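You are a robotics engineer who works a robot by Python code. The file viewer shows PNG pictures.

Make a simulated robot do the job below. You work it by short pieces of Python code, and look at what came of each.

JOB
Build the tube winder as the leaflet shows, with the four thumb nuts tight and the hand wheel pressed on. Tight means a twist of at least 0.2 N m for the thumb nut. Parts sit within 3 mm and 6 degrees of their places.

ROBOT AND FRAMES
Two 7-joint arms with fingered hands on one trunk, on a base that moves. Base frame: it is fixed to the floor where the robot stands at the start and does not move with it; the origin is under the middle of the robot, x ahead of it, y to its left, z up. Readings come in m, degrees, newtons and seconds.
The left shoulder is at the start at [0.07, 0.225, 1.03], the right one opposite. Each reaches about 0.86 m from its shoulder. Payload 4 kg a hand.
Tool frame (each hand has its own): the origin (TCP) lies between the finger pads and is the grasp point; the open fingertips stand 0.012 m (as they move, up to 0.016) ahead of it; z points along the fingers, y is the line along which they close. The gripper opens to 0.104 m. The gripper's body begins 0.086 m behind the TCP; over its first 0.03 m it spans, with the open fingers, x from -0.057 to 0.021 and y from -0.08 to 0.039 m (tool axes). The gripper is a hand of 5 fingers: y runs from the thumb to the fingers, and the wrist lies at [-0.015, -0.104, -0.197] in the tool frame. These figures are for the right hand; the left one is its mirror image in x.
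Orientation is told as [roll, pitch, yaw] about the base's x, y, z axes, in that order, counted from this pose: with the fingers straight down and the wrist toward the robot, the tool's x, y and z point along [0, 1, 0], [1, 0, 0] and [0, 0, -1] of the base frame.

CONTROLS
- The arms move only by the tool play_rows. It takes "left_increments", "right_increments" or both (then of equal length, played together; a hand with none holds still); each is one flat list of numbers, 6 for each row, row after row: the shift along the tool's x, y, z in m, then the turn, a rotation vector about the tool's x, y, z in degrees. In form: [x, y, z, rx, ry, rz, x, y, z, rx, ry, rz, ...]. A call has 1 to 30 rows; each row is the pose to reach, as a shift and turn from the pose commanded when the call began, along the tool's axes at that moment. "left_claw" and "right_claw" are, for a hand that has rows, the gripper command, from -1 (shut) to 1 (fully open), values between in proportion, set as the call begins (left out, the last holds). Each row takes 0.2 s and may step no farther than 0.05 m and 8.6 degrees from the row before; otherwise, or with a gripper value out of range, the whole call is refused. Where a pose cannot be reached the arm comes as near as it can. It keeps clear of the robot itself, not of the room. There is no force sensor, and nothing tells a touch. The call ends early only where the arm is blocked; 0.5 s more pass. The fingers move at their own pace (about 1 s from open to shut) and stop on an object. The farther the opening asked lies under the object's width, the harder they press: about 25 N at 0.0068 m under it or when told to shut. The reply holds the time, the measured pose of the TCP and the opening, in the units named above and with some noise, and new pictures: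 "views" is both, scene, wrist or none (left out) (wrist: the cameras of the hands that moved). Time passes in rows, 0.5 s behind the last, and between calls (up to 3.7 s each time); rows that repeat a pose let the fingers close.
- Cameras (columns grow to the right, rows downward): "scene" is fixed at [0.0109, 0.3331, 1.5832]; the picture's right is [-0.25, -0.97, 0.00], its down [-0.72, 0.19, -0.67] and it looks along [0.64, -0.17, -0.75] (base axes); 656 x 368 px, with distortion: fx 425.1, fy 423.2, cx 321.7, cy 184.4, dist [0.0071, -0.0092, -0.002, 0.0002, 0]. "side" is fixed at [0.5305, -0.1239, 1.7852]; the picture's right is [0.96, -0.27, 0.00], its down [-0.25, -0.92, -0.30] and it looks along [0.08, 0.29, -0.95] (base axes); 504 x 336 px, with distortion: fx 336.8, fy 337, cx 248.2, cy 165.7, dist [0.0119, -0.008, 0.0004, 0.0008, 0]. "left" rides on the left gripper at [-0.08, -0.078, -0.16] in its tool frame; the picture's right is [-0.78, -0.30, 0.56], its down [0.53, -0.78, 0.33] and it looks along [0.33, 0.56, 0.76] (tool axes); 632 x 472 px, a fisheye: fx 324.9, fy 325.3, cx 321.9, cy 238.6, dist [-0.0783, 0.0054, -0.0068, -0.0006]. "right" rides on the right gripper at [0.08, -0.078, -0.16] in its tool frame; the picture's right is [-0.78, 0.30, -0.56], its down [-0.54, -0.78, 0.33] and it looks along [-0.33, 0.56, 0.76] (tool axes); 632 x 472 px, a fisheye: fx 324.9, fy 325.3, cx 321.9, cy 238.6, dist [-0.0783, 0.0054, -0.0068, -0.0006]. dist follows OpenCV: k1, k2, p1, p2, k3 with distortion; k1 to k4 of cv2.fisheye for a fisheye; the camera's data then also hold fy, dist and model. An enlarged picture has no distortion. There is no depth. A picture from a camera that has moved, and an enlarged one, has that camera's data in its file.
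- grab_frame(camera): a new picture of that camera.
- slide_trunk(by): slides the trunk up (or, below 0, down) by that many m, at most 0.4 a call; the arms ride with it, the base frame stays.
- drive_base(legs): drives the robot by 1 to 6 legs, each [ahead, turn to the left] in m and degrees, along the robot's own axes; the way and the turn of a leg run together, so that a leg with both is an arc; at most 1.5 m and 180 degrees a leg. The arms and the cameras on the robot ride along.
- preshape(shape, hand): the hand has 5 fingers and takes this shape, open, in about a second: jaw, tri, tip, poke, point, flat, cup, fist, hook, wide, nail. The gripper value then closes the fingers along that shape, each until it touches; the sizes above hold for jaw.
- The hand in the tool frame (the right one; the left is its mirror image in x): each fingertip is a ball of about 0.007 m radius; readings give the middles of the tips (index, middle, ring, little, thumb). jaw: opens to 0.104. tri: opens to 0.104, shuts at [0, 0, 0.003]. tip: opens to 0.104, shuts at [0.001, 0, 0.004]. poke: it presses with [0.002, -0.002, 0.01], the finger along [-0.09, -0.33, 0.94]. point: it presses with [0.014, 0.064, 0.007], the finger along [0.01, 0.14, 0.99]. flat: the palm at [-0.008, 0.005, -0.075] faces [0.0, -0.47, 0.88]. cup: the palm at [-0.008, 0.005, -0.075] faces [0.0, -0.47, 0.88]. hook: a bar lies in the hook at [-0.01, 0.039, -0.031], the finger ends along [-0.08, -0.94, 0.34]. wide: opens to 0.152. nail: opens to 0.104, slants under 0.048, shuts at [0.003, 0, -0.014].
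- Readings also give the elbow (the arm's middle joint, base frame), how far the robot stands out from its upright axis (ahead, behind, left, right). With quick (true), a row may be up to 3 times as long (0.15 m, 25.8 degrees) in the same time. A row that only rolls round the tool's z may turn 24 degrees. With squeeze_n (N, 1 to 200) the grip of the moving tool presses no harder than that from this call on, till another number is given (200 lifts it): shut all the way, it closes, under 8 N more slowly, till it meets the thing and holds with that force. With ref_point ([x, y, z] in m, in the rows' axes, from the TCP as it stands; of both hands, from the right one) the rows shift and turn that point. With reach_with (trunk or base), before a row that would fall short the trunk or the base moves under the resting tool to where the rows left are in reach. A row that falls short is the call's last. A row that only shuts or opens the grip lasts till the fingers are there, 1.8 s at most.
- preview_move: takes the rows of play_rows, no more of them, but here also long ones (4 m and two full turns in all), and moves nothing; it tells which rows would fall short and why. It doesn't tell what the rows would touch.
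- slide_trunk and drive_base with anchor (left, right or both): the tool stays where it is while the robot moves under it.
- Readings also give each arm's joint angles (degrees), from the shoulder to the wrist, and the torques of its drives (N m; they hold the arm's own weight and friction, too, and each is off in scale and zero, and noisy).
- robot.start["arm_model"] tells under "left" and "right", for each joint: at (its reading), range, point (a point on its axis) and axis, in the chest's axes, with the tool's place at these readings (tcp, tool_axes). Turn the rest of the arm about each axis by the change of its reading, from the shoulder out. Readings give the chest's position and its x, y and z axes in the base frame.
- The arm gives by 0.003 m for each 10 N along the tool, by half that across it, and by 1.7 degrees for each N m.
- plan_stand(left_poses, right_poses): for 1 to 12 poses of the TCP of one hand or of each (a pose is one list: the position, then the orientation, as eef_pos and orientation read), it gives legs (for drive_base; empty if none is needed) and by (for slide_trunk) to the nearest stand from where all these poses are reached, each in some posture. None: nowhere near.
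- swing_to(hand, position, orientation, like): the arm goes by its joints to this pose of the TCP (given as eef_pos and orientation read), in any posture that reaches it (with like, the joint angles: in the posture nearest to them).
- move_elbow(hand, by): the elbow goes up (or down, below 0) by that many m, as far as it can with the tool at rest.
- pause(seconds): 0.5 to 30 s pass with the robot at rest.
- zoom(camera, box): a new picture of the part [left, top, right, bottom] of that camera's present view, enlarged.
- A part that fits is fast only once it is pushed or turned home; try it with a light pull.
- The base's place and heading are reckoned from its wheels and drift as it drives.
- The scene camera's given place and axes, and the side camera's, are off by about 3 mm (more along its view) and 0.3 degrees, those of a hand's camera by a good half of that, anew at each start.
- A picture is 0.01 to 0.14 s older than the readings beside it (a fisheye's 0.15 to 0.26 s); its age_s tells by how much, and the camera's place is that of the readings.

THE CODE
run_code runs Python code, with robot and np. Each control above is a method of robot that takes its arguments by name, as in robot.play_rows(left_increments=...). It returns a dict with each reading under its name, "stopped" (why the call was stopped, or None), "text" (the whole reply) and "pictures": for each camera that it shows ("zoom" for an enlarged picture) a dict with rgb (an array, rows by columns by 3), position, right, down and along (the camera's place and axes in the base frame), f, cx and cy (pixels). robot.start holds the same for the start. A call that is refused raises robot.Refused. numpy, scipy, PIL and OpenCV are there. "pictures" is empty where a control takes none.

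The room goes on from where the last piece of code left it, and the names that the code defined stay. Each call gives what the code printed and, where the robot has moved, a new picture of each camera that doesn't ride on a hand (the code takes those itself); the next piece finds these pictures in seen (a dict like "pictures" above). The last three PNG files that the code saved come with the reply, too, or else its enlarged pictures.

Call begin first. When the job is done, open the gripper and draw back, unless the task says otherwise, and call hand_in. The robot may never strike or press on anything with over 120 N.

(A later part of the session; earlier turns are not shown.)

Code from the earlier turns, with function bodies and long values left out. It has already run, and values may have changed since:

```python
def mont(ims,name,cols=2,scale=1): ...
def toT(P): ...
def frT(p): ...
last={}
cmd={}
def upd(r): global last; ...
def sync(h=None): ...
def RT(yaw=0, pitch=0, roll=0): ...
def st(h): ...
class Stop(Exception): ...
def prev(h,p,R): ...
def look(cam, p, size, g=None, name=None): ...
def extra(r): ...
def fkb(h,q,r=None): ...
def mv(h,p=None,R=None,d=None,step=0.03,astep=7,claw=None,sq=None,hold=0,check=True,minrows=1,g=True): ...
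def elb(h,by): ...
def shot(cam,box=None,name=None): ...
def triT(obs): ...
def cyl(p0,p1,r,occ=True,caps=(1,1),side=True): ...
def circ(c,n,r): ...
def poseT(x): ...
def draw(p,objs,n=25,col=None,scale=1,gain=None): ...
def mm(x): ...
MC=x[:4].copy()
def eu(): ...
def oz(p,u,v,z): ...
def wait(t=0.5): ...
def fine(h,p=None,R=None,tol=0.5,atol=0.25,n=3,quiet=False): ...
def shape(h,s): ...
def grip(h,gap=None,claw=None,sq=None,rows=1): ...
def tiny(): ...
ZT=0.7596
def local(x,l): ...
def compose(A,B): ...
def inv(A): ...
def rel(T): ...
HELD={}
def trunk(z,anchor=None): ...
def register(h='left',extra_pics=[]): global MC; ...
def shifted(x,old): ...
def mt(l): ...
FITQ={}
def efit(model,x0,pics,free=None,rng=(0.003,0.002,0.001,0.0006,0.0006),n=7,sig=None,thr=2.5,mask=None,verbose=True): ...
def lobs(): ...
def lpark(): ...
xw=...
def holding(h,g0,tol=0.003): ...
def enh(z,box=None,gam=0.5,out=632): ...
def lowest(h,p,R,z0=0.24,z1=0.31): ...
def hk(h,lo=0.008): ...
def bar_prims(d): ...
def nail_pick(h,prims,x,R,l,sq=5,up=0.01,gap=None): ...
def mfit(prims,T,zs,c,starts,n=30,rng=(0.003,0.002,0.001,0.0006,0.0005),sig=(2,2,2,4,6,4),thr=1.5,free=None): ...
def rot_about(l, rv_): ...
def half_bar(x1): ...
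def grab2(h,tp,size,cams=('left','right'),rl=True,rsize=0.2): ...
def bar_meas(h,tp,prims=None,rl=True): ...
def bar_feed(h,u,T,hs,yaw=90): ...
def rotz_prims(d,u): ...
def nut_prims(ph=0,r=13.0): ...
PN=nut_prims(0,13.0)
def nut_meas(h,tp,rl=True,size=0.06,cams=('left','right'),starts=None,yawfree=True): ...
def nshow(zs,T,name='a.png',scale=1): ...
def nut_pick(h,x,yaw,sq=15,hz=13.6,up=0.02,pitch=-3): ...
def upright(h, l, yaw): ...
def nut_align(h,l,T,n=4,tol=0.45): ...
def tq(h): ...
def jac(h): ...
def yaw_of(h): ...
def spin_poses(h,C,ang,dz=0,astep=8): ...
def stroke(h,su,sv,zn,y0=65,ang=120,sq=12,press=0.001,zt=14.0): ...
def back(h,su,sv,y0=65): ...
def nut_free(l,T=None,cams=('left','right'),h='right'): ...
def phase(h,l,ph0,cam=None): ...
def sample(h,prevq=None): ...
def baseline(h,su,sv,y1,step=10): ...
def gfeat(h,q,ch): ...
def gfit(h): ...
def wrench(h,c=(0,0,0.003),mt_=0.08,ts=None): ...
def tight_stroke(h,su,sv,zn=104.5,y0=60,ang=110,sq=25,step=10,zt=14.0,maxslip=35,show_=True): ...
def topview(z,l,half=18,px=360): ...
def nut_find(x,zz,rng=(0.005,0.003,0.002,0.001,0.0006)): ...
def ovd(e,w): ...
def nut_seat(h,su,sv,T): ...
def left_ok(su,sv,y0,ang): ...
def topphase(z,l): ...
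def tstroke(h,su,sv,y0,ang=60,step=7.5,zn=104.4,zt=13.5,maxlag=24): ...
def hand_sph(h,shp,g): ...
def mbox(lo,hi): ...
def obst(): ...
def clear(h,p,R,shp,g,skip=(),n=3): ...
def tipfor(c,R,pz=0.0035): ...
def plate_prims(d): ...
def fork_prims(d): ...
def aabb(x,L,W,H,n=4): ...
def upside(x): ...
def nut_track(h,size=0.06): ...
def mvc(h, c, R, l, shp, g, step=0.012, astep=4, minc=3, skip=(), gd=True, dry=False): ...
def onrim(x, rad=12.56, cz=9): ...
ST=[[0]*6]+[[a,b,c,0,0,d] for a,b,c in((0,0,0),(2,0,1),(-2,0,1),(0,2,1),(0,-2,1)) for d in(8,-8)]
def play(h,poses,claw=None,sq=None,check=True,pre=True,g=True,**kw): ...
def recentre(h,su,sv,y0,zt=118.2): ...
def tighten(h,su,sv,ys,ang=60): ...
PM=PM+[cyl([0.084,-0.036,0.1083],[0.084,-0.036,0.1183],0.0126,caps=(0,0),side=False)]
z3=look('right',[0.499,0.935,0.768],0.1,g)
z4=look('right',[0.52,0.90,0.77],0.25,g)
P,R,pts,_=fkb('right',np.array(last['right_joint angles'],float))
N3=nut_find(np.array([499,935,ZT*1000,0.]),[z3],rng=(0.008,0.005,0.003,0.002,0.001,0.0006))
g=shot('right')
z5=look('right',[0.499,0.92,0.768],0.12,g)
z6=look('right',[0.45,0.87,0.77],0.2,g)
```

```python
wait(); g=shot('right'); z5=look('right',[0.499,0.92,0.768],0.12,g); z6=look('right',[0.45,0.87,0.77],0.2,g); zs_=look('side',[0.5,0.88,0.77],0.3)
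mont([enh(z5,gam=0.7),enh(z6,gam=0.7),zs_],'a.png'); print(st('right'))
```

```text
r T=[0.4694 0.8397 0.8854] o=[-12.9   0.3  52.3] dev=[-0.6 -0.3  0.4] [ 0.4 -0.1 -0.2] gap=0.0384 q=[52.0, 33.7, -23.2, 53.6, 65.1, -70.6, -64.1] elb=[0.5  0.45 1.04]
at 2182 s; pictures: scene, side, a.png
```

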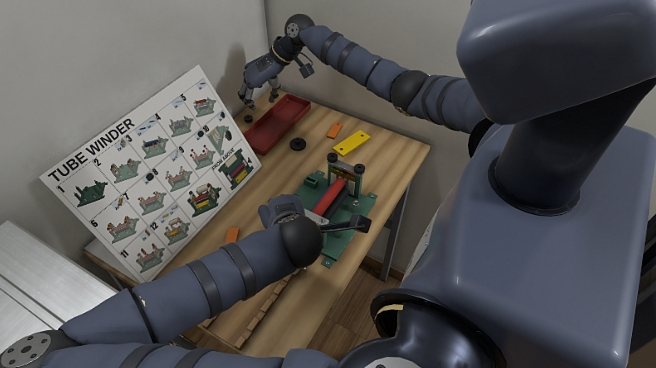

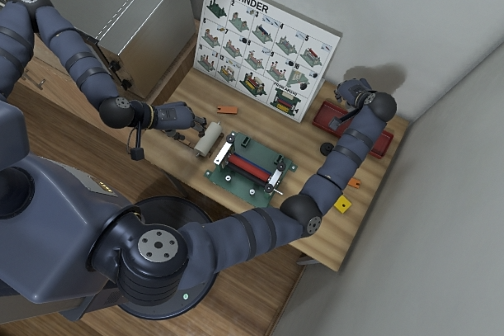

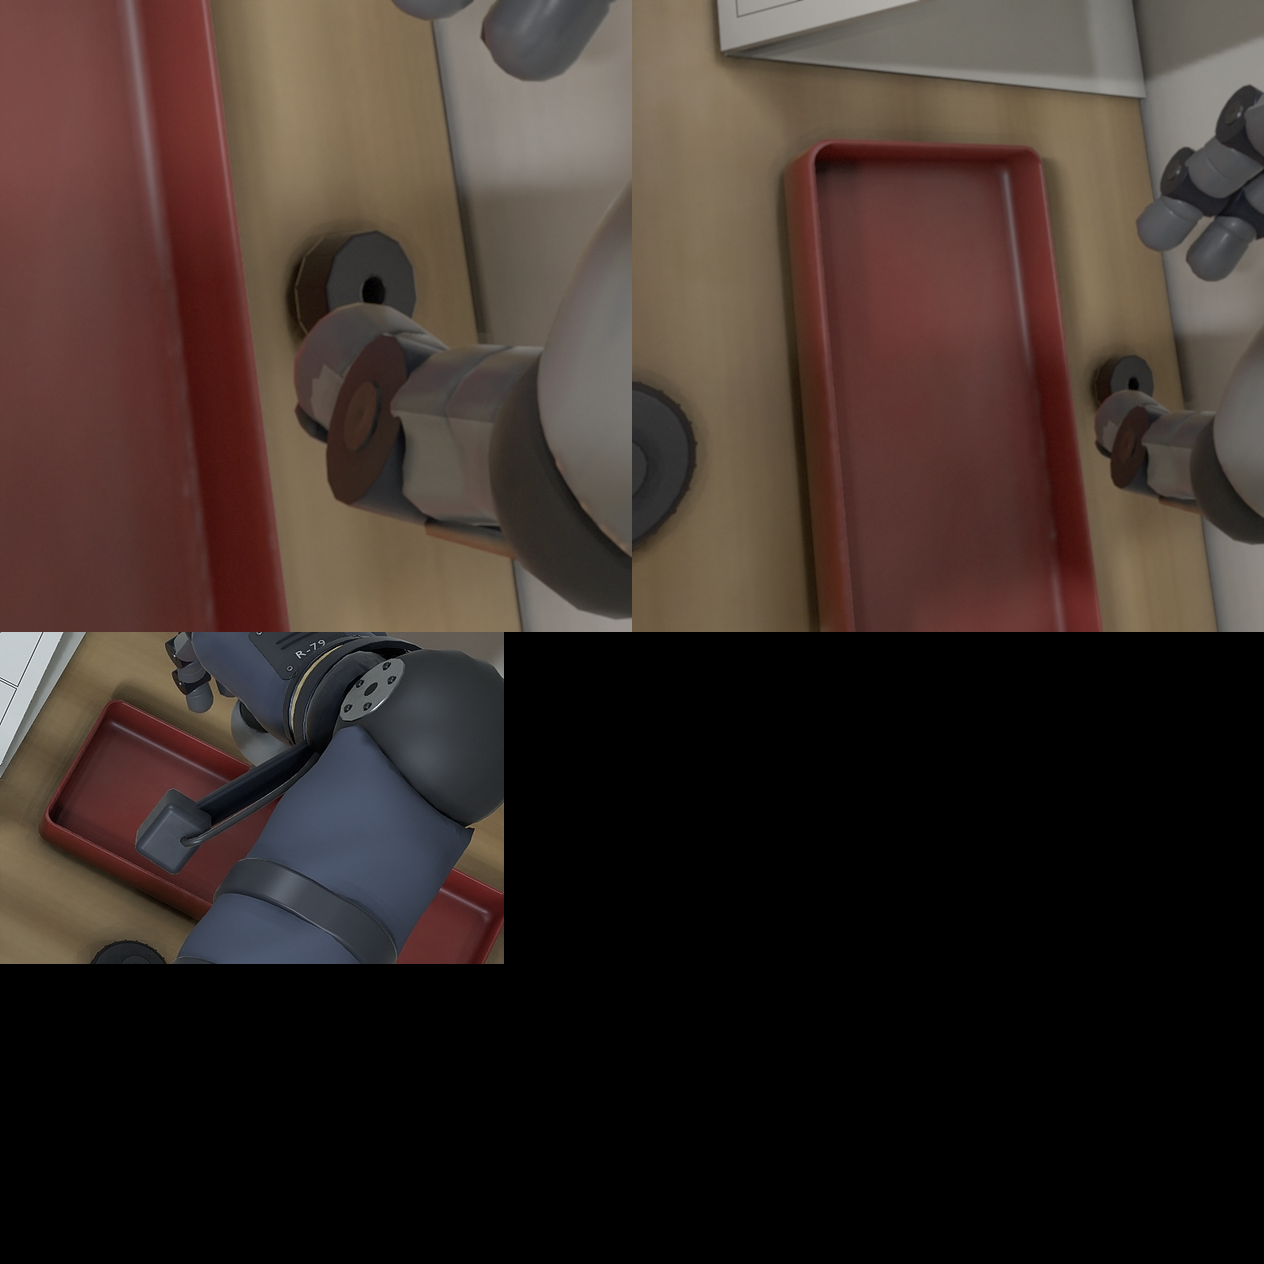

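```python
print(triT([(z6,1039-632,150),(zs_,120,701-632)]),triT([(z6,817-632,146),(zs_,46,815-632)]),triT([(z6,1039-632,150),(z4,955-632,15)]))
print(triT([(z3,323,326),(z5,374,291)]), oz(z3,323,326,ZT+0.014), oz(z5,374,291,ZT+0.014))
print('leaflet corner',oz(z6,722-632,55,ZT),oz(z6,1145-632,98,ZT))
N3=np.r_[oz(z3,323,326,ZT+0.014)[:2]*1000,ZT*1000,0]; N3=nut_find(N3,[z3,z5],rng=(0.002,0.001,0.0006))
mont([draw(z,[(PN,poseT(mm(N3)))],n=8,gain=2) for z in(z3,z5)],'a.png',scale=0.7)
```

```text
(array([0.4068, 0.8767, 0.7992]), [3.3, 3.3]) (array([0.4055, 0.7934, 0.8012]), [1.5, 1.5]) (array([0.4019, 0.8831, 0.7865]), [0.0, 0.0])
(array([0.5018, 0.9281, 0.7724]), [0.0, 0.0]) [0.5014 0.9269 0.7736] [0.5016 0.927  0.7736]
leaflet corner [0.3662 0.7811 0.7596] [0.366  0.975  0.7596]
nut [501.6 926.6 759.6   9.6] 159
at 2182 s; pictures: a.png
```

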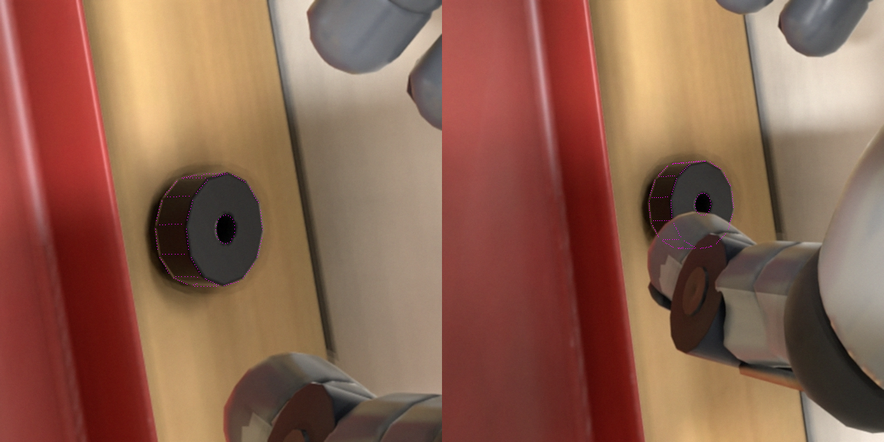

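```python
_obst=obst
def obst():
    O=_obst(); O['tray']=([0.398,0.785,ZT],[0.655,0.890,ZT+0.027]); O['bwall']=([-1,0.975,0],[1,1.2,2]); return O
sh=np.array([0.313,0.221]); rows=[]
for yaw in(24.6,54.6,84.6):
    for roll in(-25,-35,-45,-55):
        for pitch in(0,):
            R=RT(yaw,pitch,roll); p=tipfor(local(N3,[0,0,9.3]),R); w=toT(frT(p)+R@[-.015,-.104,-.197])
            print(yaw,roll,clear('right',p,R,'tip',34,n=2),np.round(w,3),'hor',round(np.linalg.norm(w[:2]-sh),3))
tiny()
```

```text
24.6 -25 [(-9, 'tray', (0, -36, -15)), (-3, 'bwall', (-43, 35, -38))] [0.48  0.802 0.957] hor 0.605
24.6 -35 [(-10, 'tray', (0, -36, -15)), (1, 'bwall', (-43, 35, -38))] [0.452 0.789 0.942] hor 0.585
24.6 -45 [(-10, 'tray', (0, -36, -15)), (5, 'bwall', (-43, 35, -38))] [0.426 0.777 0.921] hor 0.568
24.6 -55 [(-10, 'tray', (0, -36, -15)), (8, 'bwall', (2, 48, -36))] [0.403 0.767 0.896] hor 0.554
54.6 -25 [(-1, 'tray', (0, -36, -15)), (0, 'bwall', (-43, 35, -38))] [0.545 0.808 0.957] hor 0.632
54.6 -35 [(-3, 'tray', (0, -36, -15)), (8, 'bwall', (-43, 35, -38))] [0.527 0.783 0.942] hor 0.601
54.6 -45 [(-5, 'tray', (0, -36, -15)), (10, 'table', (0, 36, -11))] [0.51  0.759 0.921] hor 0.573
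54.6 -55 [(-9, 'tray', (0, -40, -31)), (-4, 'hub', (80, -78, -160))] [0.496 0.74  0.896] hor 0.55
84.6 -25 [(11, 'tray', (0, -40, -31)), (13, 'bwall', (-43, 35, -38))] [0.598 0.846 0.957] hor 0.687
84.6 -35 [(5, 'tray', (0, -40, -31)), (12, 'table', (0, 36, -11))] [0.595 0.815 0.942] hor 0.657
84.6 -45 [(-1, 'tray', (0, -40, -31)), (10, 'table', (0, 36, -11))] [0.593 0.786 0.921] hor 0.631
84.6 -55 [(-7, 'tray', (0, -40, -31)), (8, 'table', (0, 36, -11))] [0.59  0.762 0.896] hor 0.608
at 2182 s; pictures: a.png
```

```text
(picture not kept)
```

```python
mv('right',p=[0.44,0.70,0.93],R=RT(45,0,-20))
trunk(1.30,'both'); sync(); lpark(); print(st('left'))
MC_C=MC.copy(); ODO_C=list(last['robot x, y, heading'])
upd(robot.drive_base(legs=[[0,20]],anchor='right')); print(last['stopped'],extra(last),last['robot x, y, heading']); sync()
print(st('right')); print(st('left'))
```

```text
trunk 1.2988 [] None
l T=[-0.1618  0.3766  0.8617] o=[ -0.1  10.  -19.7] dev=[-1.8 -3.4  1.7] [-0.  -0.1  0.3] gap=0.0371 q=[52.0, 79.6, -123.7, 141.5, -9.6, -53.0, 84.1] elb=[-0.46  0.29  1.25]
None [] [0.1765, 0.0458, 62.7]
r T=[0.4419 0.6983 0.933 ] o=[-20.3  -0.2  45.2] dev=[0. 0. 0.] [0. 0. 0.] gap=0.0384 q=[-36.2, 53.5, 29.3, 111.1, 59.6, -47.7, -32.8] elb=[0.57 0.29 1.14]
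l T=[-0.2221  0.2786  0.8615] o=[-0.1 10.1  0.5] dev=[0. 0. 0.] [0. 0. 0.] gap=0.0371 q=[51.7, 80.1, -122.9, 141.9, -9.1, -53.1, 83.7] elb=[-0.47  0.1   1.24]
at 2195 s; pictures: scene, side
```

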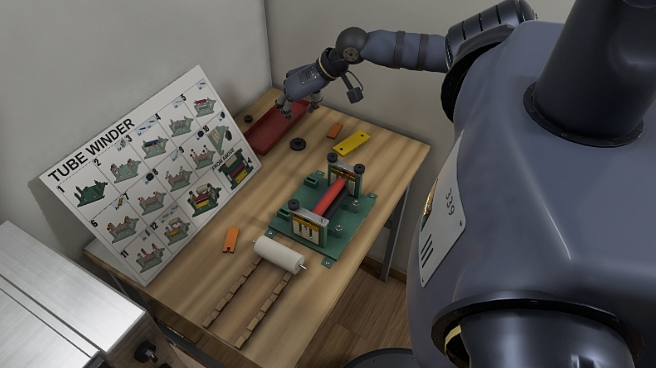

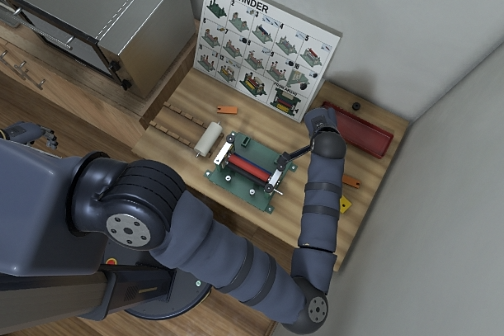

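```python
elb('right',-0.03); mv('right',p=[0.48,0.84,0.90],R=RT(60,0,-35)); print(st('right'))
for z in(1.24,1.18,1.12):
    trunk(z,'right'); sync(); print(np.round(toT(last['right_elbow']),3))
    if eu()>0.56: elb('right',-0.03)
shape('right','tip'); grip('right',0.033)
R=RT(75,0,-35); mv('right',p=tipfor(local(N3,[0,-10,75]),R),R=R,step=0.02); wait(); print(st('right'))
z=look('right',local(N3,[0,0,8]),0.08); zb=shot('right'); mont([enh(z,gam=0.7),zb],'a.png')
```

```text
elbow [0.549 0.282 1.106] [] None
r T=[0.4783 0.8414 0.8985] o=[-34.9  -0.1  60.3] dev=[-1.7  1.4 -1.5] [-0.   0.1  0.3] gap=0.0384 q=[-1.6, 54.1, 6.0, 77.0, 76.3, -40.1, -78.9] elb=[0.53 0.39 1.1 ]
trunk 1.2413 [] None
[0.543 0.39  1.071]
trunk 1.1808 [] None
[0.559 0.394 1.039]
trunk 1.1176 [] None
[0.568 0.401 1.005]
elbow [0.555 0.407 0.977] [] None
tip 0.0986 [[-0.0002, 0.0581, 0.002], [-0.0098, -0.0039, -0.0449], [-0.0256, -0.0064, -0.0557], [-0.0368, -0.0086, -0.0625], [0.0, -0.0586, 0.0015]] []
gap 0.031 [[0.0015, 0.0221, 0.0039], [-0.0089, -0.0033, -0.0472], [-0.0244, -0.0076, -0.0551], [-0.0364, -0.0075, -0.0624], [0.0, -0.0228, 0.0037]]
r T=[0.5032 0.916  0.8355] o=[-35.1   0.1  74.9] dev=[ 0.5  1.1 -2. ] [ 0.1 -0.1 -0.1] gap=0.0316 q=[32.8, 56.5, -0.9, 53.0, 84.3, -66.6, -103.9] elb=[0.5  0.49 0.98]
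at 2213 s; pictures: scene, side, a.png
```

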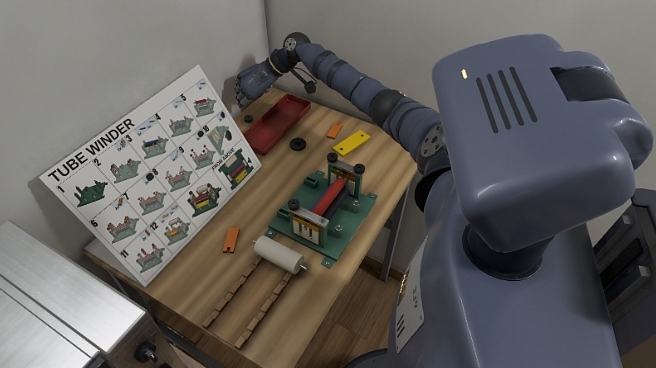

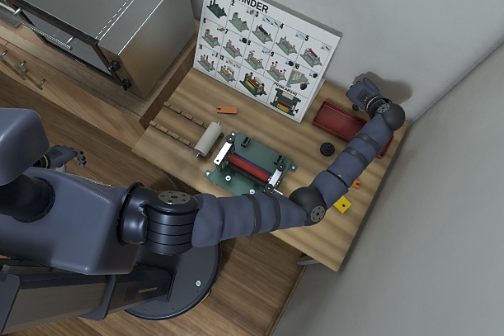

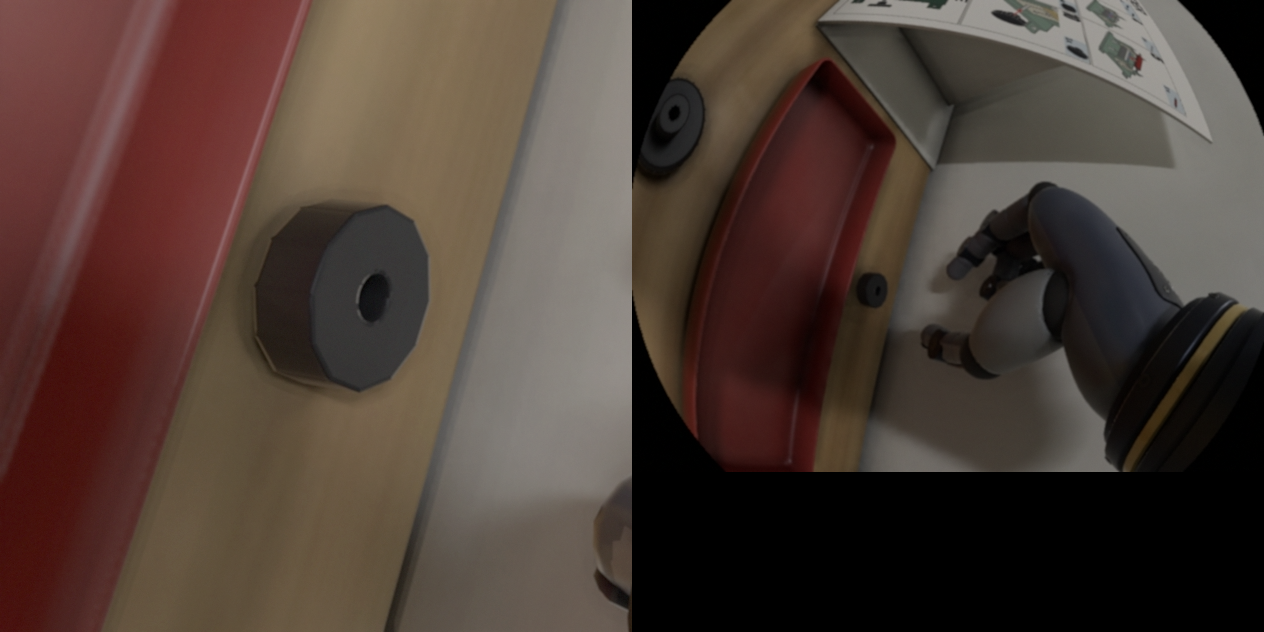

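```python
N3o=N3.copy(); N3=np.r_[oz(z,373,296,ZT+0.014)[:2]*1000,ZT*1000,0]; N3=nut_find(N3,[z],rng=(0.002,0.001,0.0006)); print(N3-N3o)
dv=(N3-N3o)[1]/1000
yaw=(N3[3]+15-90-70)%30+70; yaw=min(yaw,85); R=RT(yaw,0,-32); c=local(N3,[0,0,9.6]); lp=np.array([0.0005,-0.0005,0.0035]); p=c-toT(R@lp)
print(yaw,clear('right',p-[0,dv,0],R,'tip',33),prev('right',p,R)[:120])
mv('right',p=p+[0,-0.004,0.035],R=R,step=0.012); fine('right',p+[0,0,0.018],R,n=3,tol=0.7,atol=0.6); wait()
z=look('right',local(N3,[0,0,8]),0.07); N3=nut_find(N3,[z],rng=(0.002,0.001,0.0006)); c=local(N3,[0,0,9.6]); p=c-toT(R@lp)
mv('right',p=p,step=0.004); wait(); a=shot('right'); print('down',np.round((toT(a['tool'][0])-p)*1000,1),st('right'))
z2=look('right',local(N3,[0,0,8]),0.08); mont([draw(q,[(PN,poseT(mm(N3)))],n=8,gain=2) for q in(z,z2)],'a.png')
```

```text
nut [502.4 925.3 759.6  17.4] 95
[ 0.7683 -1.3399  0.      7.8275]
85 [(8, 'tray', (0, -39, -31)), (13, 'table', (0, 35, -11)), (19, 'bwall', (-43, 35, -38))] every row is in reach
right fingertips at the last pose, as now bent (base frame): [[0.999, 0.301, 0.768], [1.001, 0.269
fine r [0.5018 0.9239 0.7904] [0.2 0.3 0.1] [ 0.17  0.14 -0.08]
nut [502.2 925.4 759.6  10.8] 109
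down [-1.9  0.8 -0.6] r T=[0.5    0.9247 0.7724] o=[-32.1  -0.2  84.9] dev=[-1.6  0.7 -0. ] [ 0.1  0.2 -0.1] gap=0.0314 q=[61.9, 48.0, -10.6, 7.1, 80.3, -73.5, -137.9] elb=[0.44 0.57 1.03]
at 2221 s; pictures: scene, side, a.png
```

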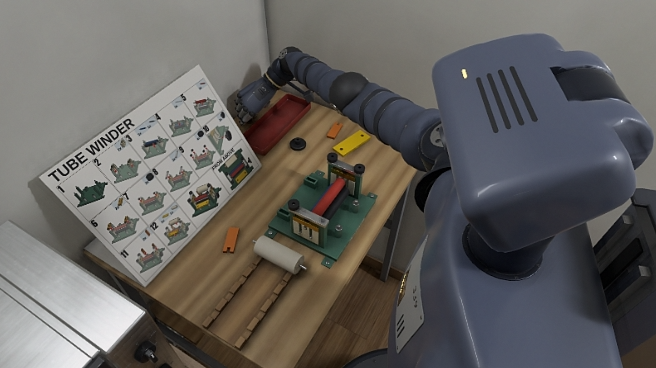

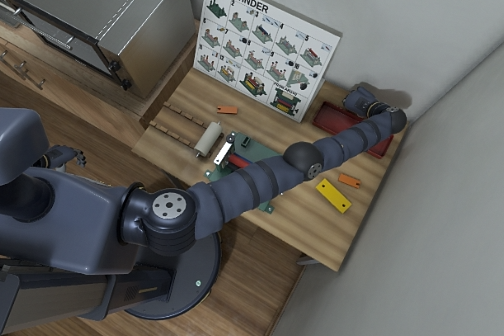

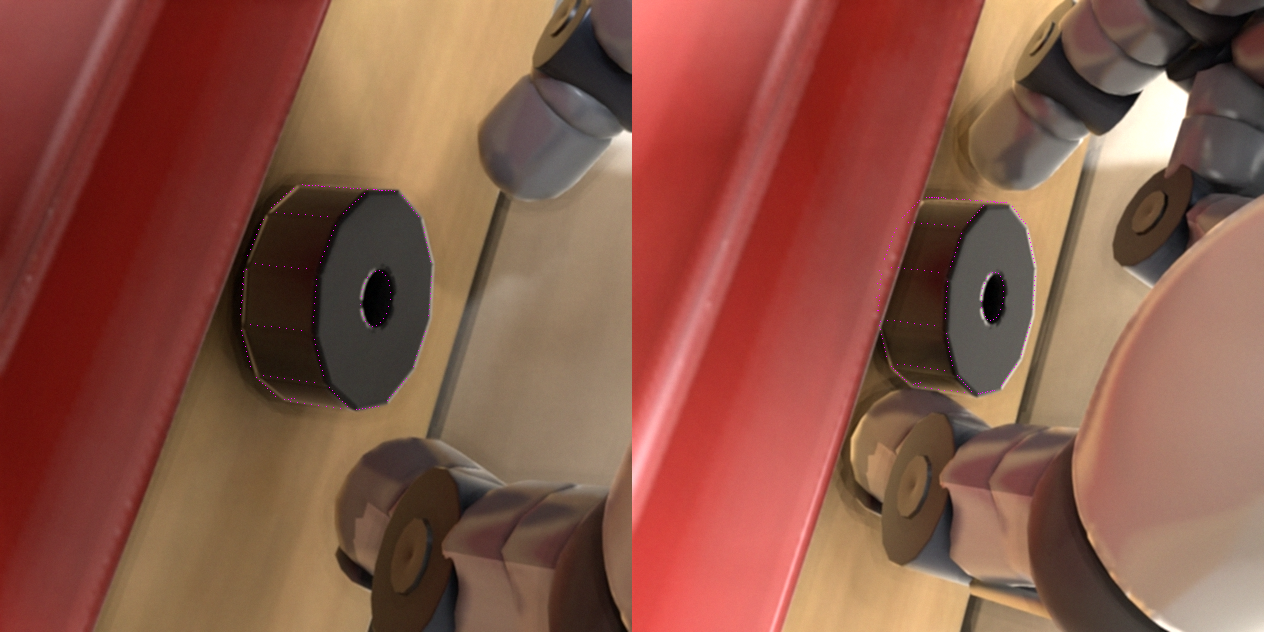

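```python
grip('right',claw=-1,sq=12,rows=3); mv('right',d=[0,-0.001,0.012],step=0.004); HELD['right']=compose(inv(a['tool']),poseT(mm(N3)))
def nut_track(h,size=0.06,cams=('left','right')):
    P,Rr=compose(cmd[h],HELD[h]); zs,tool=grab2(h,toT(P+Rr@[0,0,0.009]),size,rl=False,cams=cams)
    res=mfit(PN,compose(tool,HELD[h]),zs,(0,0,9),[[0]*6,[0,0,0,6,0,0],[0,0,0,-6,0,0],[0,0,0,0,6,0],[0,0,0,0,-6,0],[0,0,0,0,0,10],[0,0,0,0,0,-10]],n=4,rng=(0.002,0.001,0.0006,0.0005),sig=(1.5,1.5,1.5,6,6,6),thr=1.2)
    T=res[0][2]; HELD[h]=compose(inv(tool),T); print('centre',np.round(toT(T[0]+T[1]@[0,0,0.009])*1000,1),'axis',np.round(toT(T[1][:,2]),2),'in tool',np.round((HELD[h][0]+HELD[h][1]@[0,0,0.009])*1000,1),FITQ,last[h+'_finger_gap']); return T,zs
T,zs=nut_track('right',cams=('right',)); g0=last['right_finger_gap']
if g0<0.014: nshow(zs,T); raise Stop('grip')
lc=HELD['right'][0]+HELD['right'][1]@[0,0,0.009]
mv('right',d=[0,-0.012,0.045],step=0.008); holding('right',g0,0.004)
mv('right',p=[0.49,0.80,0.835],R=RT(75,0,-32),step=0.015); holding('right',g0,0.004)
trunk(1.20,'right'); sync(); print(st('right'))
T,zs2=nut_track('right',cams=('right',)); mont([draw(zs[0],[],gain=2),draw(zs2[0],[(PN,T)],n=8,gain=2)],'a.png')
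```

```text
gap 0.0195 [[0.0001, 0.016, 0.0042], [-0.0092, -0.0044, -0.0498], [-0.0248, -0.007, -0.0581], [-0.0363, -0.0084, -0.0648], [-0.0001, -0.0189, 0.0026]]
centre [502.9 924.4 780.4] axis [-0.01  0.03  1.  ] in tool [ 0.8 -1.1  3.1] {'n': 91, 'f': 0.98} 0.019
trunk 1.1995 [] None
r T=[0.4902 0.8035 0.8345] o=[-32.1   0.1  75.1] dev=[0. 0. 0.] [0. 0. 0.] gap=0.0177 q=[-6.7, 54.2, 19.8, 77.9, 88.5, -59.0, -98.4] elb=[0.53 0.38 1.01]
centre [490.8 804.1 831.6] axis [-0.02  0.02  1.  ] in tool [ 0.3 -0.8  4. ] {'n': 88, 'f': 0.96} 0.0177
at 2230 s; pictures: scene, side, a.png
```

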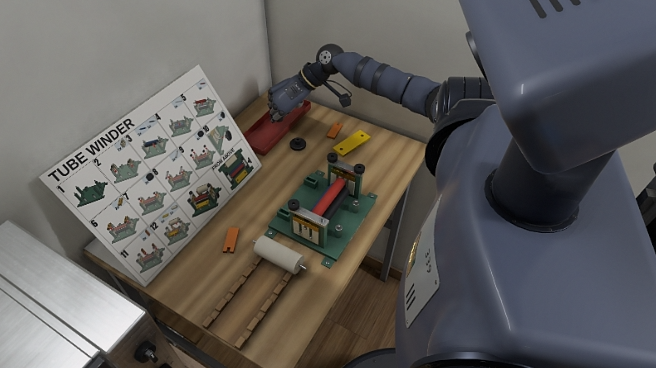

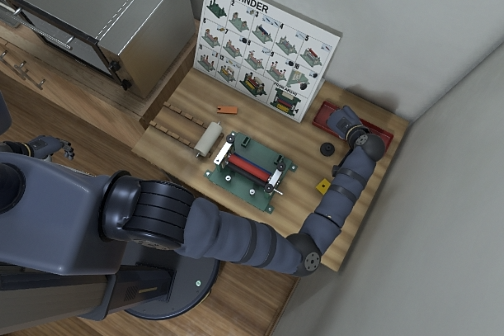

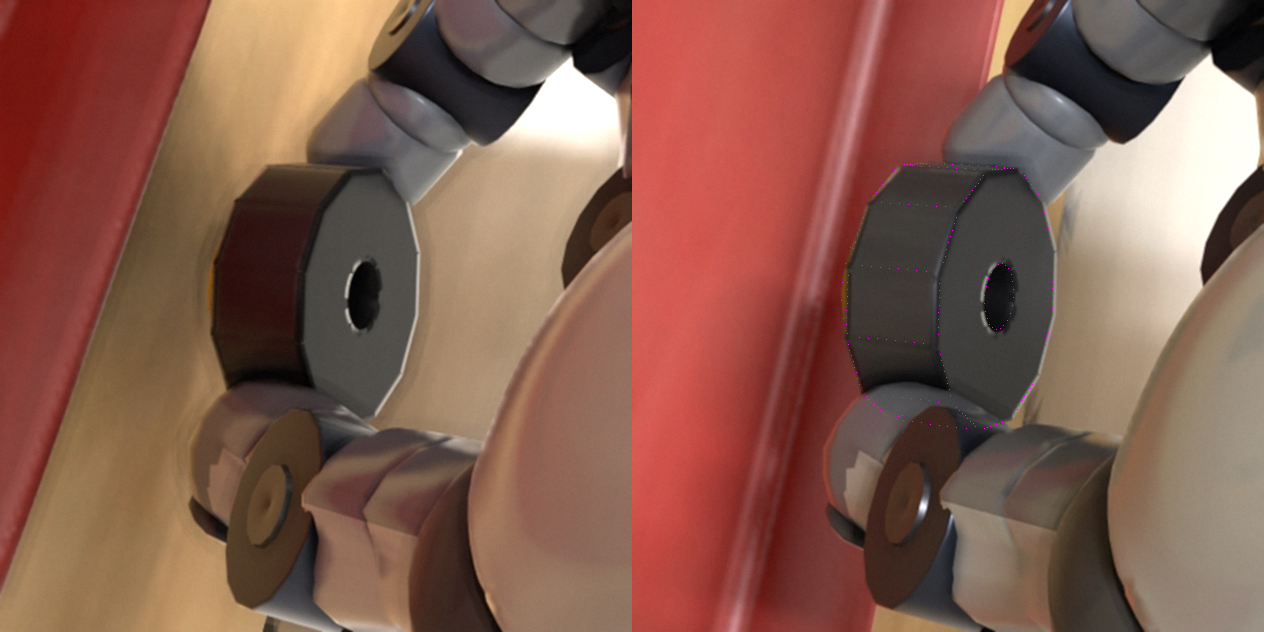

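```python
trunk(1.28,'right'); sync('right'); holding('right',g0,0.004); lc=HELD['right'][0]+HELD['right'][1]@[0,0,0.009]
LN=np.array([0.47,0.685,ZT]); R=RT(75,0,-32)
mvc('right',LN+[0,0,0.06],R,lc,'tip',20,step=0.015); mvc('right',LN+[0,0,0.016],R,lc,'tip',20,step=0.008)
T,zs=nut_track('right',cams=('right',)); hc=toT(T[0]+T[1]@[0,0,0.009])[2]-ZT
mv('right',d=[0,0,0.0088-hc],step=0.002); grip('right',0.037,rows=3); mv('right',d=[0,-0.005,0.04],step=0.008); wait()
z=look('right',LN+[0,0,0.008],0.07); N3=nut_find(np.r_[toT(T[0])[:2]*1000,ZT*1000,0],[z],rng=(0.003,0.002,0.001,0.0006))
mv('right',p=[0.43,0.66,0.93],R=RT(50,-5,0)); trunk(1.30,'right'); sync()
upd(robot.drive_base(legs=[[0,-20]],anchor='right')); print(last['stopped'],extra(last),last['robot x, y, heading'],ODO_C); sync()
lobs(); old=register('left'); print(MC,st('right'))
```

```text
trunk 1.281 [] None
centre [470.2 684.6 776.4] axis [-0.01  0.02  1.  ] in tool [ 0.4 -0.2  3.8] {'n': 88, 'f': 0.96} 0.0202
gap 0.0378 [[-0.0005, 0.0258, 0.0039], [-0.0087, -0.0032, -0.0482], [-0.0246, -0.0072, -0.0555], [-0.0357, -0.008, -0.0619], [0.0006, -0.0264, 0.0032]]
nut [468.5 684.2 759.6   1.5] 97
trunk 1.2993 [] None
None [] [0.1753, 0.0443, 42.6] [0.1728, 0.0437, 42.9]
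fit [309.32 544.41 760.     0.13] n 1138 inl 0.54
shift [-0.8748  0.1136  0.      0.1652]
[309.3155 544.4101 760.       0.1284] r T=[0.427  0.6587 0.9307] o=[ 0.2 -5.  49.8] dev=[-0.8 -0.6 -1. ] [0. 0. 0.] gap=0.0378 q=[13.5, 48.9, -10.9, 93.7, 79.2, -66.4, -45.4] elb=[0.56 0.29 1.09]
at 2256 s; pictures: scene, side, a.png
```

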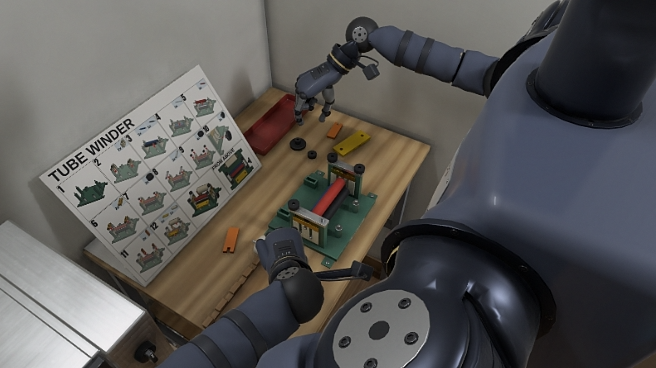

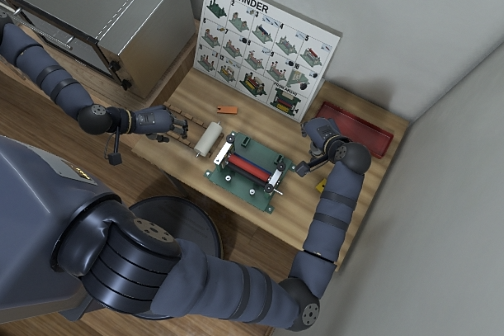

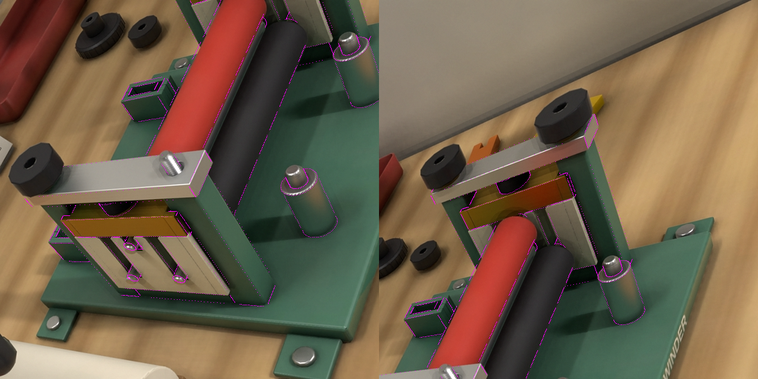

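```python
for n in('N3','WH','XP','F1'): globals()[n]=shifted(globals()[n],old)
xw[:4]=shifted(xw[:4],old)
def nut_find2(x,zz):
    best=None
    for du,dv in((0,0),(3,0),(-3,0),(0,3),(0,-3),(3,3),(-3,-3),(3,-3),(-3,3)):
        y=efit(lambda x,p:([cyl([0,0,0.004],[0,0,0.014],0.0128),circ([0,0,0.014],[0,0,1],0.0032)],poseT(mm(x))),x+np.array([du,dv,0,0]),zz,free=[0,1],rng=(0.002,0.001,0.0006),n=14,thr=1.2,verbose=False)
        if best is None or FITQ['n']>best[0]: best=(FITQ['n'],y)
    return nut_find(best[1],zz,rng=(0.001,0.0006))
trunk(1.26,'both'); sync(); shape('right','tri'); grip('right',0.038)
mv('right',p=local(N3,[0,0,55]),R=RT(65,-3)); wait(); z=look('right',local(N3,[0,0,8]),0.07); N3=nut_find2(N3,[z])
mont([draw(z,[(PN,poseT(mm(N3)))],n=8,gain=2)],'b.png',cols=1,scale=0.5)
yaw=(N3[3]+15-90-55)%30+55; print('yaw',yaw,clear('right',local(N3,[0,0,13.2]),RT(yaw,-3),'tri',38))
T,zs=nut_pick('right',N3,yaw,hz=13.0); g0=last['right_finger_gap']
mv('right',d=[0,0,0.10],step=0.012); holding('right',g0)
mv('left',p=[0.06,0.48,0.91],R=RT(-45,-15))
p1,R1=upright('right',[-84,-36,135],80); mv('right',p=[0.31,0.55,p1[2]+0.005],step=0.015); mv('right',p=p1,R=R1,step=0.015); holding('right',g0)
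T,zs=nut_meas('right',mt([-84,-36,140]),size=0.07,starts=ST)
T,zs=nut_align('right',np.array([-84,-36,115.5]),T); nshow(zs,T); print(st('right'))
```

```text
trunk 1.2596 [] None
tri 0.0954 [[0.0075, 0.0555, 0.0038], [-0.0098, 0.0539, 0.0043], [-0.0243, -0.0076, -0.0544], [-0.0357, -0.008, -0.0619], [0.0003, -0.0589, 0.0017]] []
gap 0.0394 [[0.0093, 0.0258, 0.0045], [-0.009, 0.0257, 0.004], [-0.0252, -0.0067, -0.0554], [-0.0365, -0.0082, -0.0614], [0.0006, -0.0269, 0.0028]]
nut [467.8 684.9 759.6   6.5] 118
yaw 81.54920057221341 [(16, 'table', (0, -38, -15)), (20, 'hub', (-42, 9, -37)), (22, 'wheel', (-27, 9, -28))]
fine r [0.4678 0.6849 0.7886] [ 0.7  0.3 -0.7] [-0.16 -0.31 -0.05]
down [0.  1.3 0.6]
gap 0.0174 [[0.0088, 0.0145, 0.0037], [-0.0094, 0.013, 0.0027], [-0.0249, -0.0075, -0.063], [-0.0364, -0.007, -0.0675], [-0.0004, -0.0166, 0.003]]
[159.  139.5  18.4] tilt [-0.6  0.8] ph 12.4 {'n': 126, 'f': 0.85} [ 0.7 -0.4 12.6] 0.0172
[-83.4 -35.3 134.6] tilt [-0.8  1.1] ph 10.9 {'n': 121, 'f': 0.9} [ 0.2 -1.3 14. ] 0.0152
[-84.2 -36.9 115.4] tilt [-0.2  0.1] ph 11.7 {'n': 127, 'f': 0.87} [ 0.3 -1.3 14. ] 0.0154
[-85.  -36.  115.4] tilt [ 0.8 -0.5] ph 11.0 {'n': 123, 'f': 0.9} [ 0.2 -0.9 14.5] 0.0166
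[-83.3 -36.  116.4] tilt [ 0.9 -2.8] ph 9.5 {'n': 128, 'f': 0.89} [-0.2 -0.6 14.4] 0.0167
[-83.2 -35.8 115.4] tilt [-0.4  2.5] ph 10.1 {'n': 137, 'f': 0.9} [ 0.3 -1.3 13.5] 0.0155
r T=[0.2269 0.5103 0.8892] o=[ 1.4 -2.4 80.1] dev=[1.4 0.9 1.3] [-0.2  0.1  0.2] gap=0.0155 q=[8.6, 41.3, -26.7, 122.8, 68.2, -75.5, -39.1] elb=[0.52 0.27 1.01]
at 2291 s; pictures: scene, side, b.png, a.png
```

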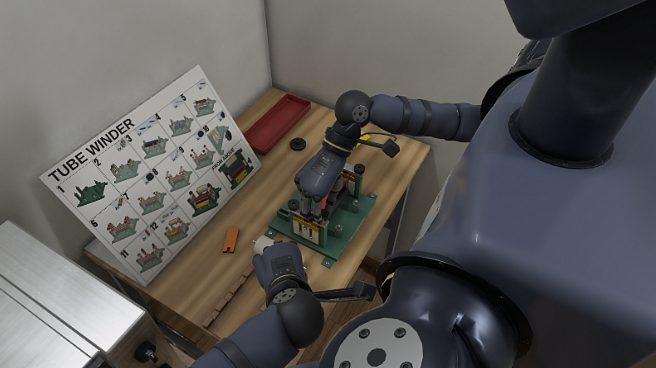

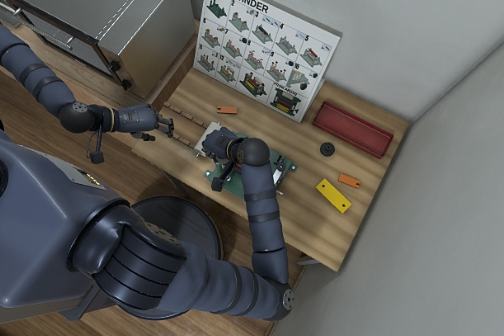

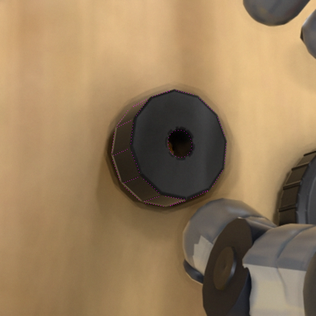

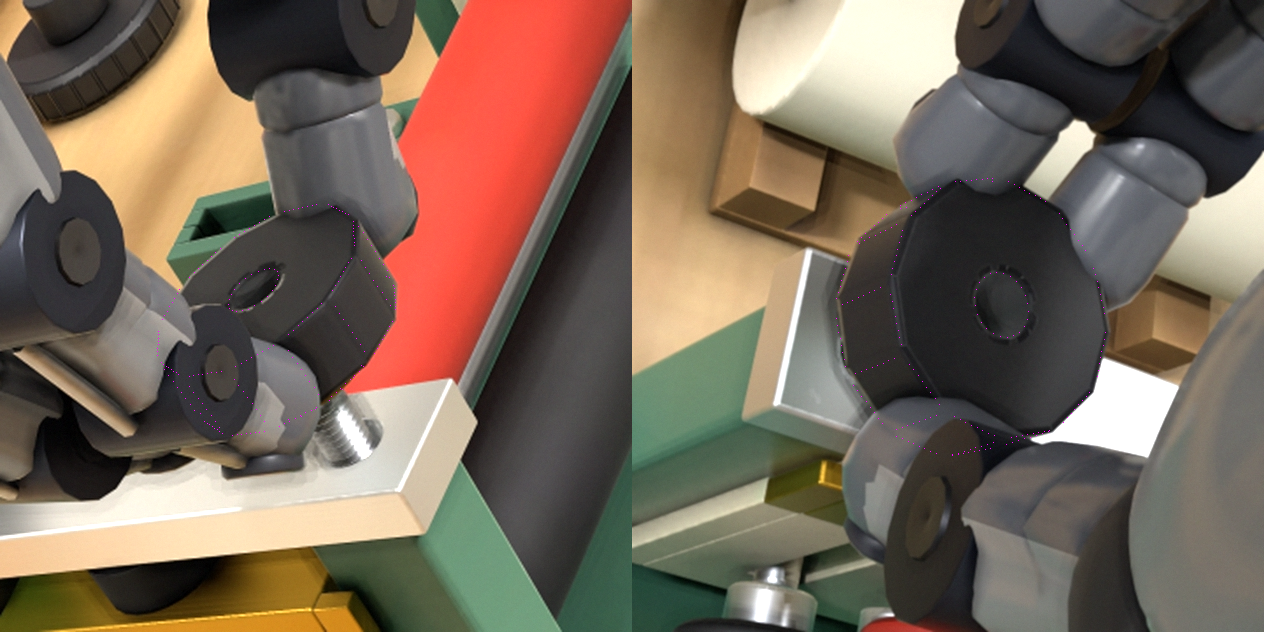

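```python
T,zs=nut_seat('right',-84,-36,T)
if rel(T)[2]>109.3: nshow(zs,T); raise Stop('not down')
mv('left',p=[0.0,0.47,0.91],R=RT(-45,-12))
mv('right',d=[0,0,0.0007]); C=compose(cmd['right'],HELD['right'])[0]
play('right',spin_poses('right',C,-105,-0.0003)); print(st('right'))
grip('right',0.038,rows=2); sync('right')
fine('right',mt([-84,-36,122]),RT(-25,-3),n=2,tol=0.7,atol=0.6)
zn=107.8; baseline('right',-84,-36,85)
for i in range(5): stroke('right',-84,-36,zn,y0=85,ang=110); zn-=0.305
recentre('right',-84,-36,85,zn+14); zn,zs=nut_free([-84,-36,zn]); print(st('right'))
```

```text
[-83.2 -35.5 112.7] tilt [0.4 2.3] ph 12.4 {'n': 133, 'f': 0.89} [-0.4 -1.2 13.7] 0.0155
   cmd nut z 112.9 dev [ 1.1  1.3 -0.8]
[-84.9 -35.9 111.6] tilt [1.4 2.2] ph 12.9 {'n': 132, 'f': 0.91} [-0.2 -0.6 13.9] 0.0159
   cmd nut z 111.4 dev [ 0.3  0.7 -0.5]
[-83.5 -35.5 110.5] tilt [0.2 2.3] ph 11.9 {'n': 134, 'f': 0.9} [-0.2 -1.  13.8] 0.0159
   cmd nut z 109.9 dev [ 0.7  0.6 -0. ]
[-84.7 -35.5 108.8] tilt [0.4 1.7] ph 13.0 {'n': 129, 'f': 0.88} [-0.3 -0.6 14.2] 0.016
   cmd nut z 108.4 dev [-0.   1.   0.6]
[-84.2 -35.4 108. ] tilt [-0.4  0.1] ph 12.5 {'n': 129, 'f': 0.9} [-0.4 -0.6 13.5] 0.016
   cmd nut z 106.9 dev [ 0.7  1.7 -0.4]
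[-84.4 -35.3 107.9] tilt [ 0.  -0.4] ph 11.7 {'n': 142, 'f': 0.91} [-0.5 -0.6 13.2] 0.016
   cmd nut z 105.4 dev [0.7 1.7 0.8]
PREVIEW left hand would fall short: row 3 (row 3: joint 4 at its end (1 is at the shoulder); short by 0.015 m and 1.0 degrees; the last pose is in reach with the trunk moved by 0.05 m; with reach_with the robot looks for a place from which the rows are in reach)
left fingertips at the last pose, as now bent (base frame): [[0.362, 0.317, 0.911], [0.362, 0.335, 0.911], [0.319, 0.352, 0.962], [0.317, 0.363, 0.969], [0.312, 0.327, 0.902]]
Traceback (most recent call last):
  File "code17", line 32, in mv
    return play(h,ps,claw,sq,check,g=g)
  File "code217", line 8, in play
    return _play_g(h,poses,claw,sq,check,pre,g,**kw)
  File "code24", line 9, in play
    if h=='left': return _play(h,poses,claw,sq,check,pre,**kw)
                         ~~~~~^^^^^^^^^^^^^^^^^^^^^^^^^^^^^^^^
  File "code14", line 10, in play
    print('PREVIEW',t[:700]); raise Stop('preview')
                              ^^^^^^^^^^^^^^^^^^^^^
Stop: preview
at 2297 s; pictures: scene, side, 5680_zoom.png, 5682_zoom.png, 5683_zoom.png
```

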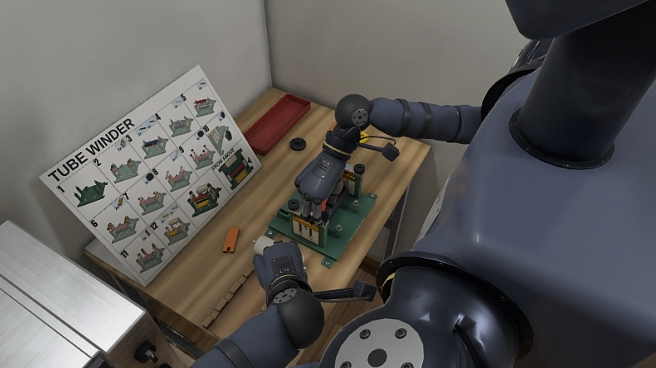

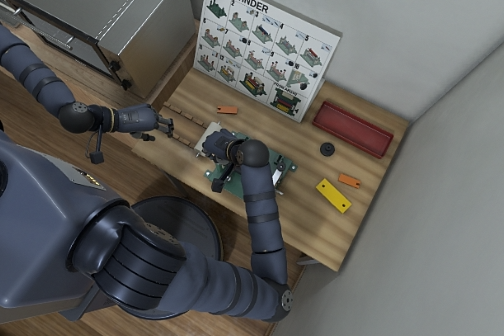

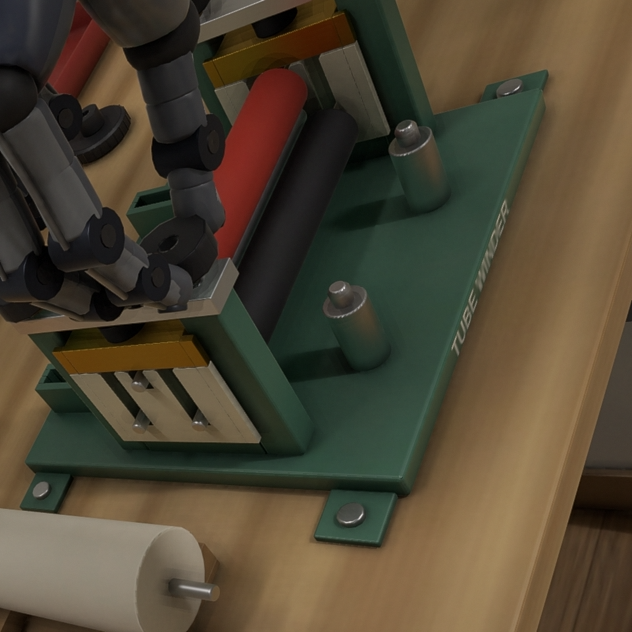

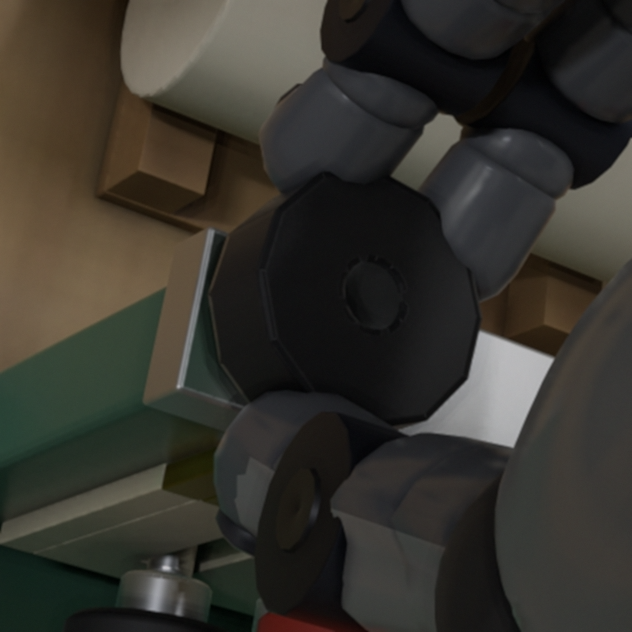

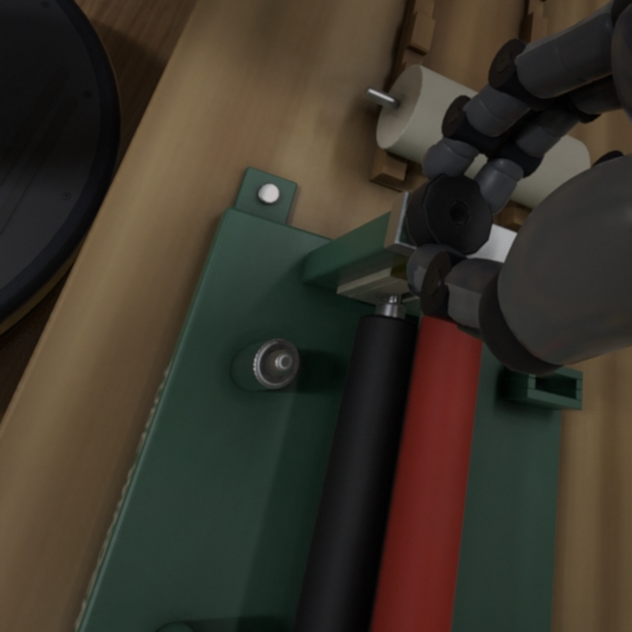

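```python
mv('left',p=[0.02,0.52,0.89],R=RT(-45,-8))
mv('right',d=[0,0,0.0007]); C=compose(cmd['right'],HELD['right'])[0]
play('right',spin_poses('right',C,-100,-0.0003)); print(st('right'))
grip('right',0.038,rows=2); sync('right')
fine('right',mt([-84,-36,122]),RT(-20,-3),n=2,tol=0.7,atol=0.6)
zn=107.8; baseline('right',-84,-36,85)
for i in range(5): stroke('right',-84,-36,zn,y0=85,ang=105); zn-=0.29
recentre('right',-84,-36,85,zn+14); zn,zs=nut_free([-84,-36,zn]); print(st('right'))
```

```text
r T=[0.2266 0.5091 0.8796] o=[  1.1  -2.5 -20.1] dev=[ 1.6 -0.1  0.3] [ 0.1 -0.2 -0. ] gap=0.0154 q=[-13.4, 9.3, -32.2, 135.7, -28.9, -91.8, 44.3] elb=[0.36 0.16 0.94]
gap 0.0386 [[0.0068, 0.0254, 0.0047], [-0.0092, 0.0266, 0.004], [-0.0253, -0.0069, -0.0549], [-0.0365, -0.008, -0.063], [0.0002, -0.0267, 0.003]]
fine r [0.2254 0.5082 0.882 ] [ 0.1 -0.2 -0.3] [0.1  0.05 0.04]
stroke gap 0.0177 0.0153 dev [-1.8  1.7  1.5] -0.1 tq [-0.78 -1.42 -0.19] tipx 0.0085 -0.0095 0.001
stroke gap 0.0189 0.0176 dev [-1.8  1.1  1. ] 0.2 tq [-0.77 -1.44 -0.19] tipx 0.0091 -0.0082 0.0012
stroke gap 0.0199 0.0183 dev [-1.7  0.1  1.2] 0.0 tq [-0.62 -0.53 -0.1 ] tipx 0.0091 -0.0095 -0.0001
stroke gap 0.0152 0.0156 dev [-0.3  1.2  0.7] -0.4 tq [-0.69 -1.33 -0.25] tipx 0.0088 -0.01 0.0008
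stroke gap 0.0202 0.018 dev [-1.6  1.2  0.5] -0.1 tq [-0.15 -0.72 -0.13] tipx 0.0091 -0.0084 0.0014
nut left [-84.  -36.1 106.6] ph 29.0 {'n': 85, 'f': 0.93}
nut right [-83.9 -35.9 107. ] ph 24.0 {'n': 117, 'f': 0.97}
r T=[0.2252 0.5088 0.8796] o=[ 0.1 -2.9 84.9] dev=[-0.2  0.6 -0.7] [-0.1 -0.1 -0.1] gap=0.037 q=[24.0, 54.1, -49.4, 121.0, 76.7, -58.6, -39.8] elb=[0.57 0.31 1.08]
at 2383 s; pictures: scene, side, a.png
```

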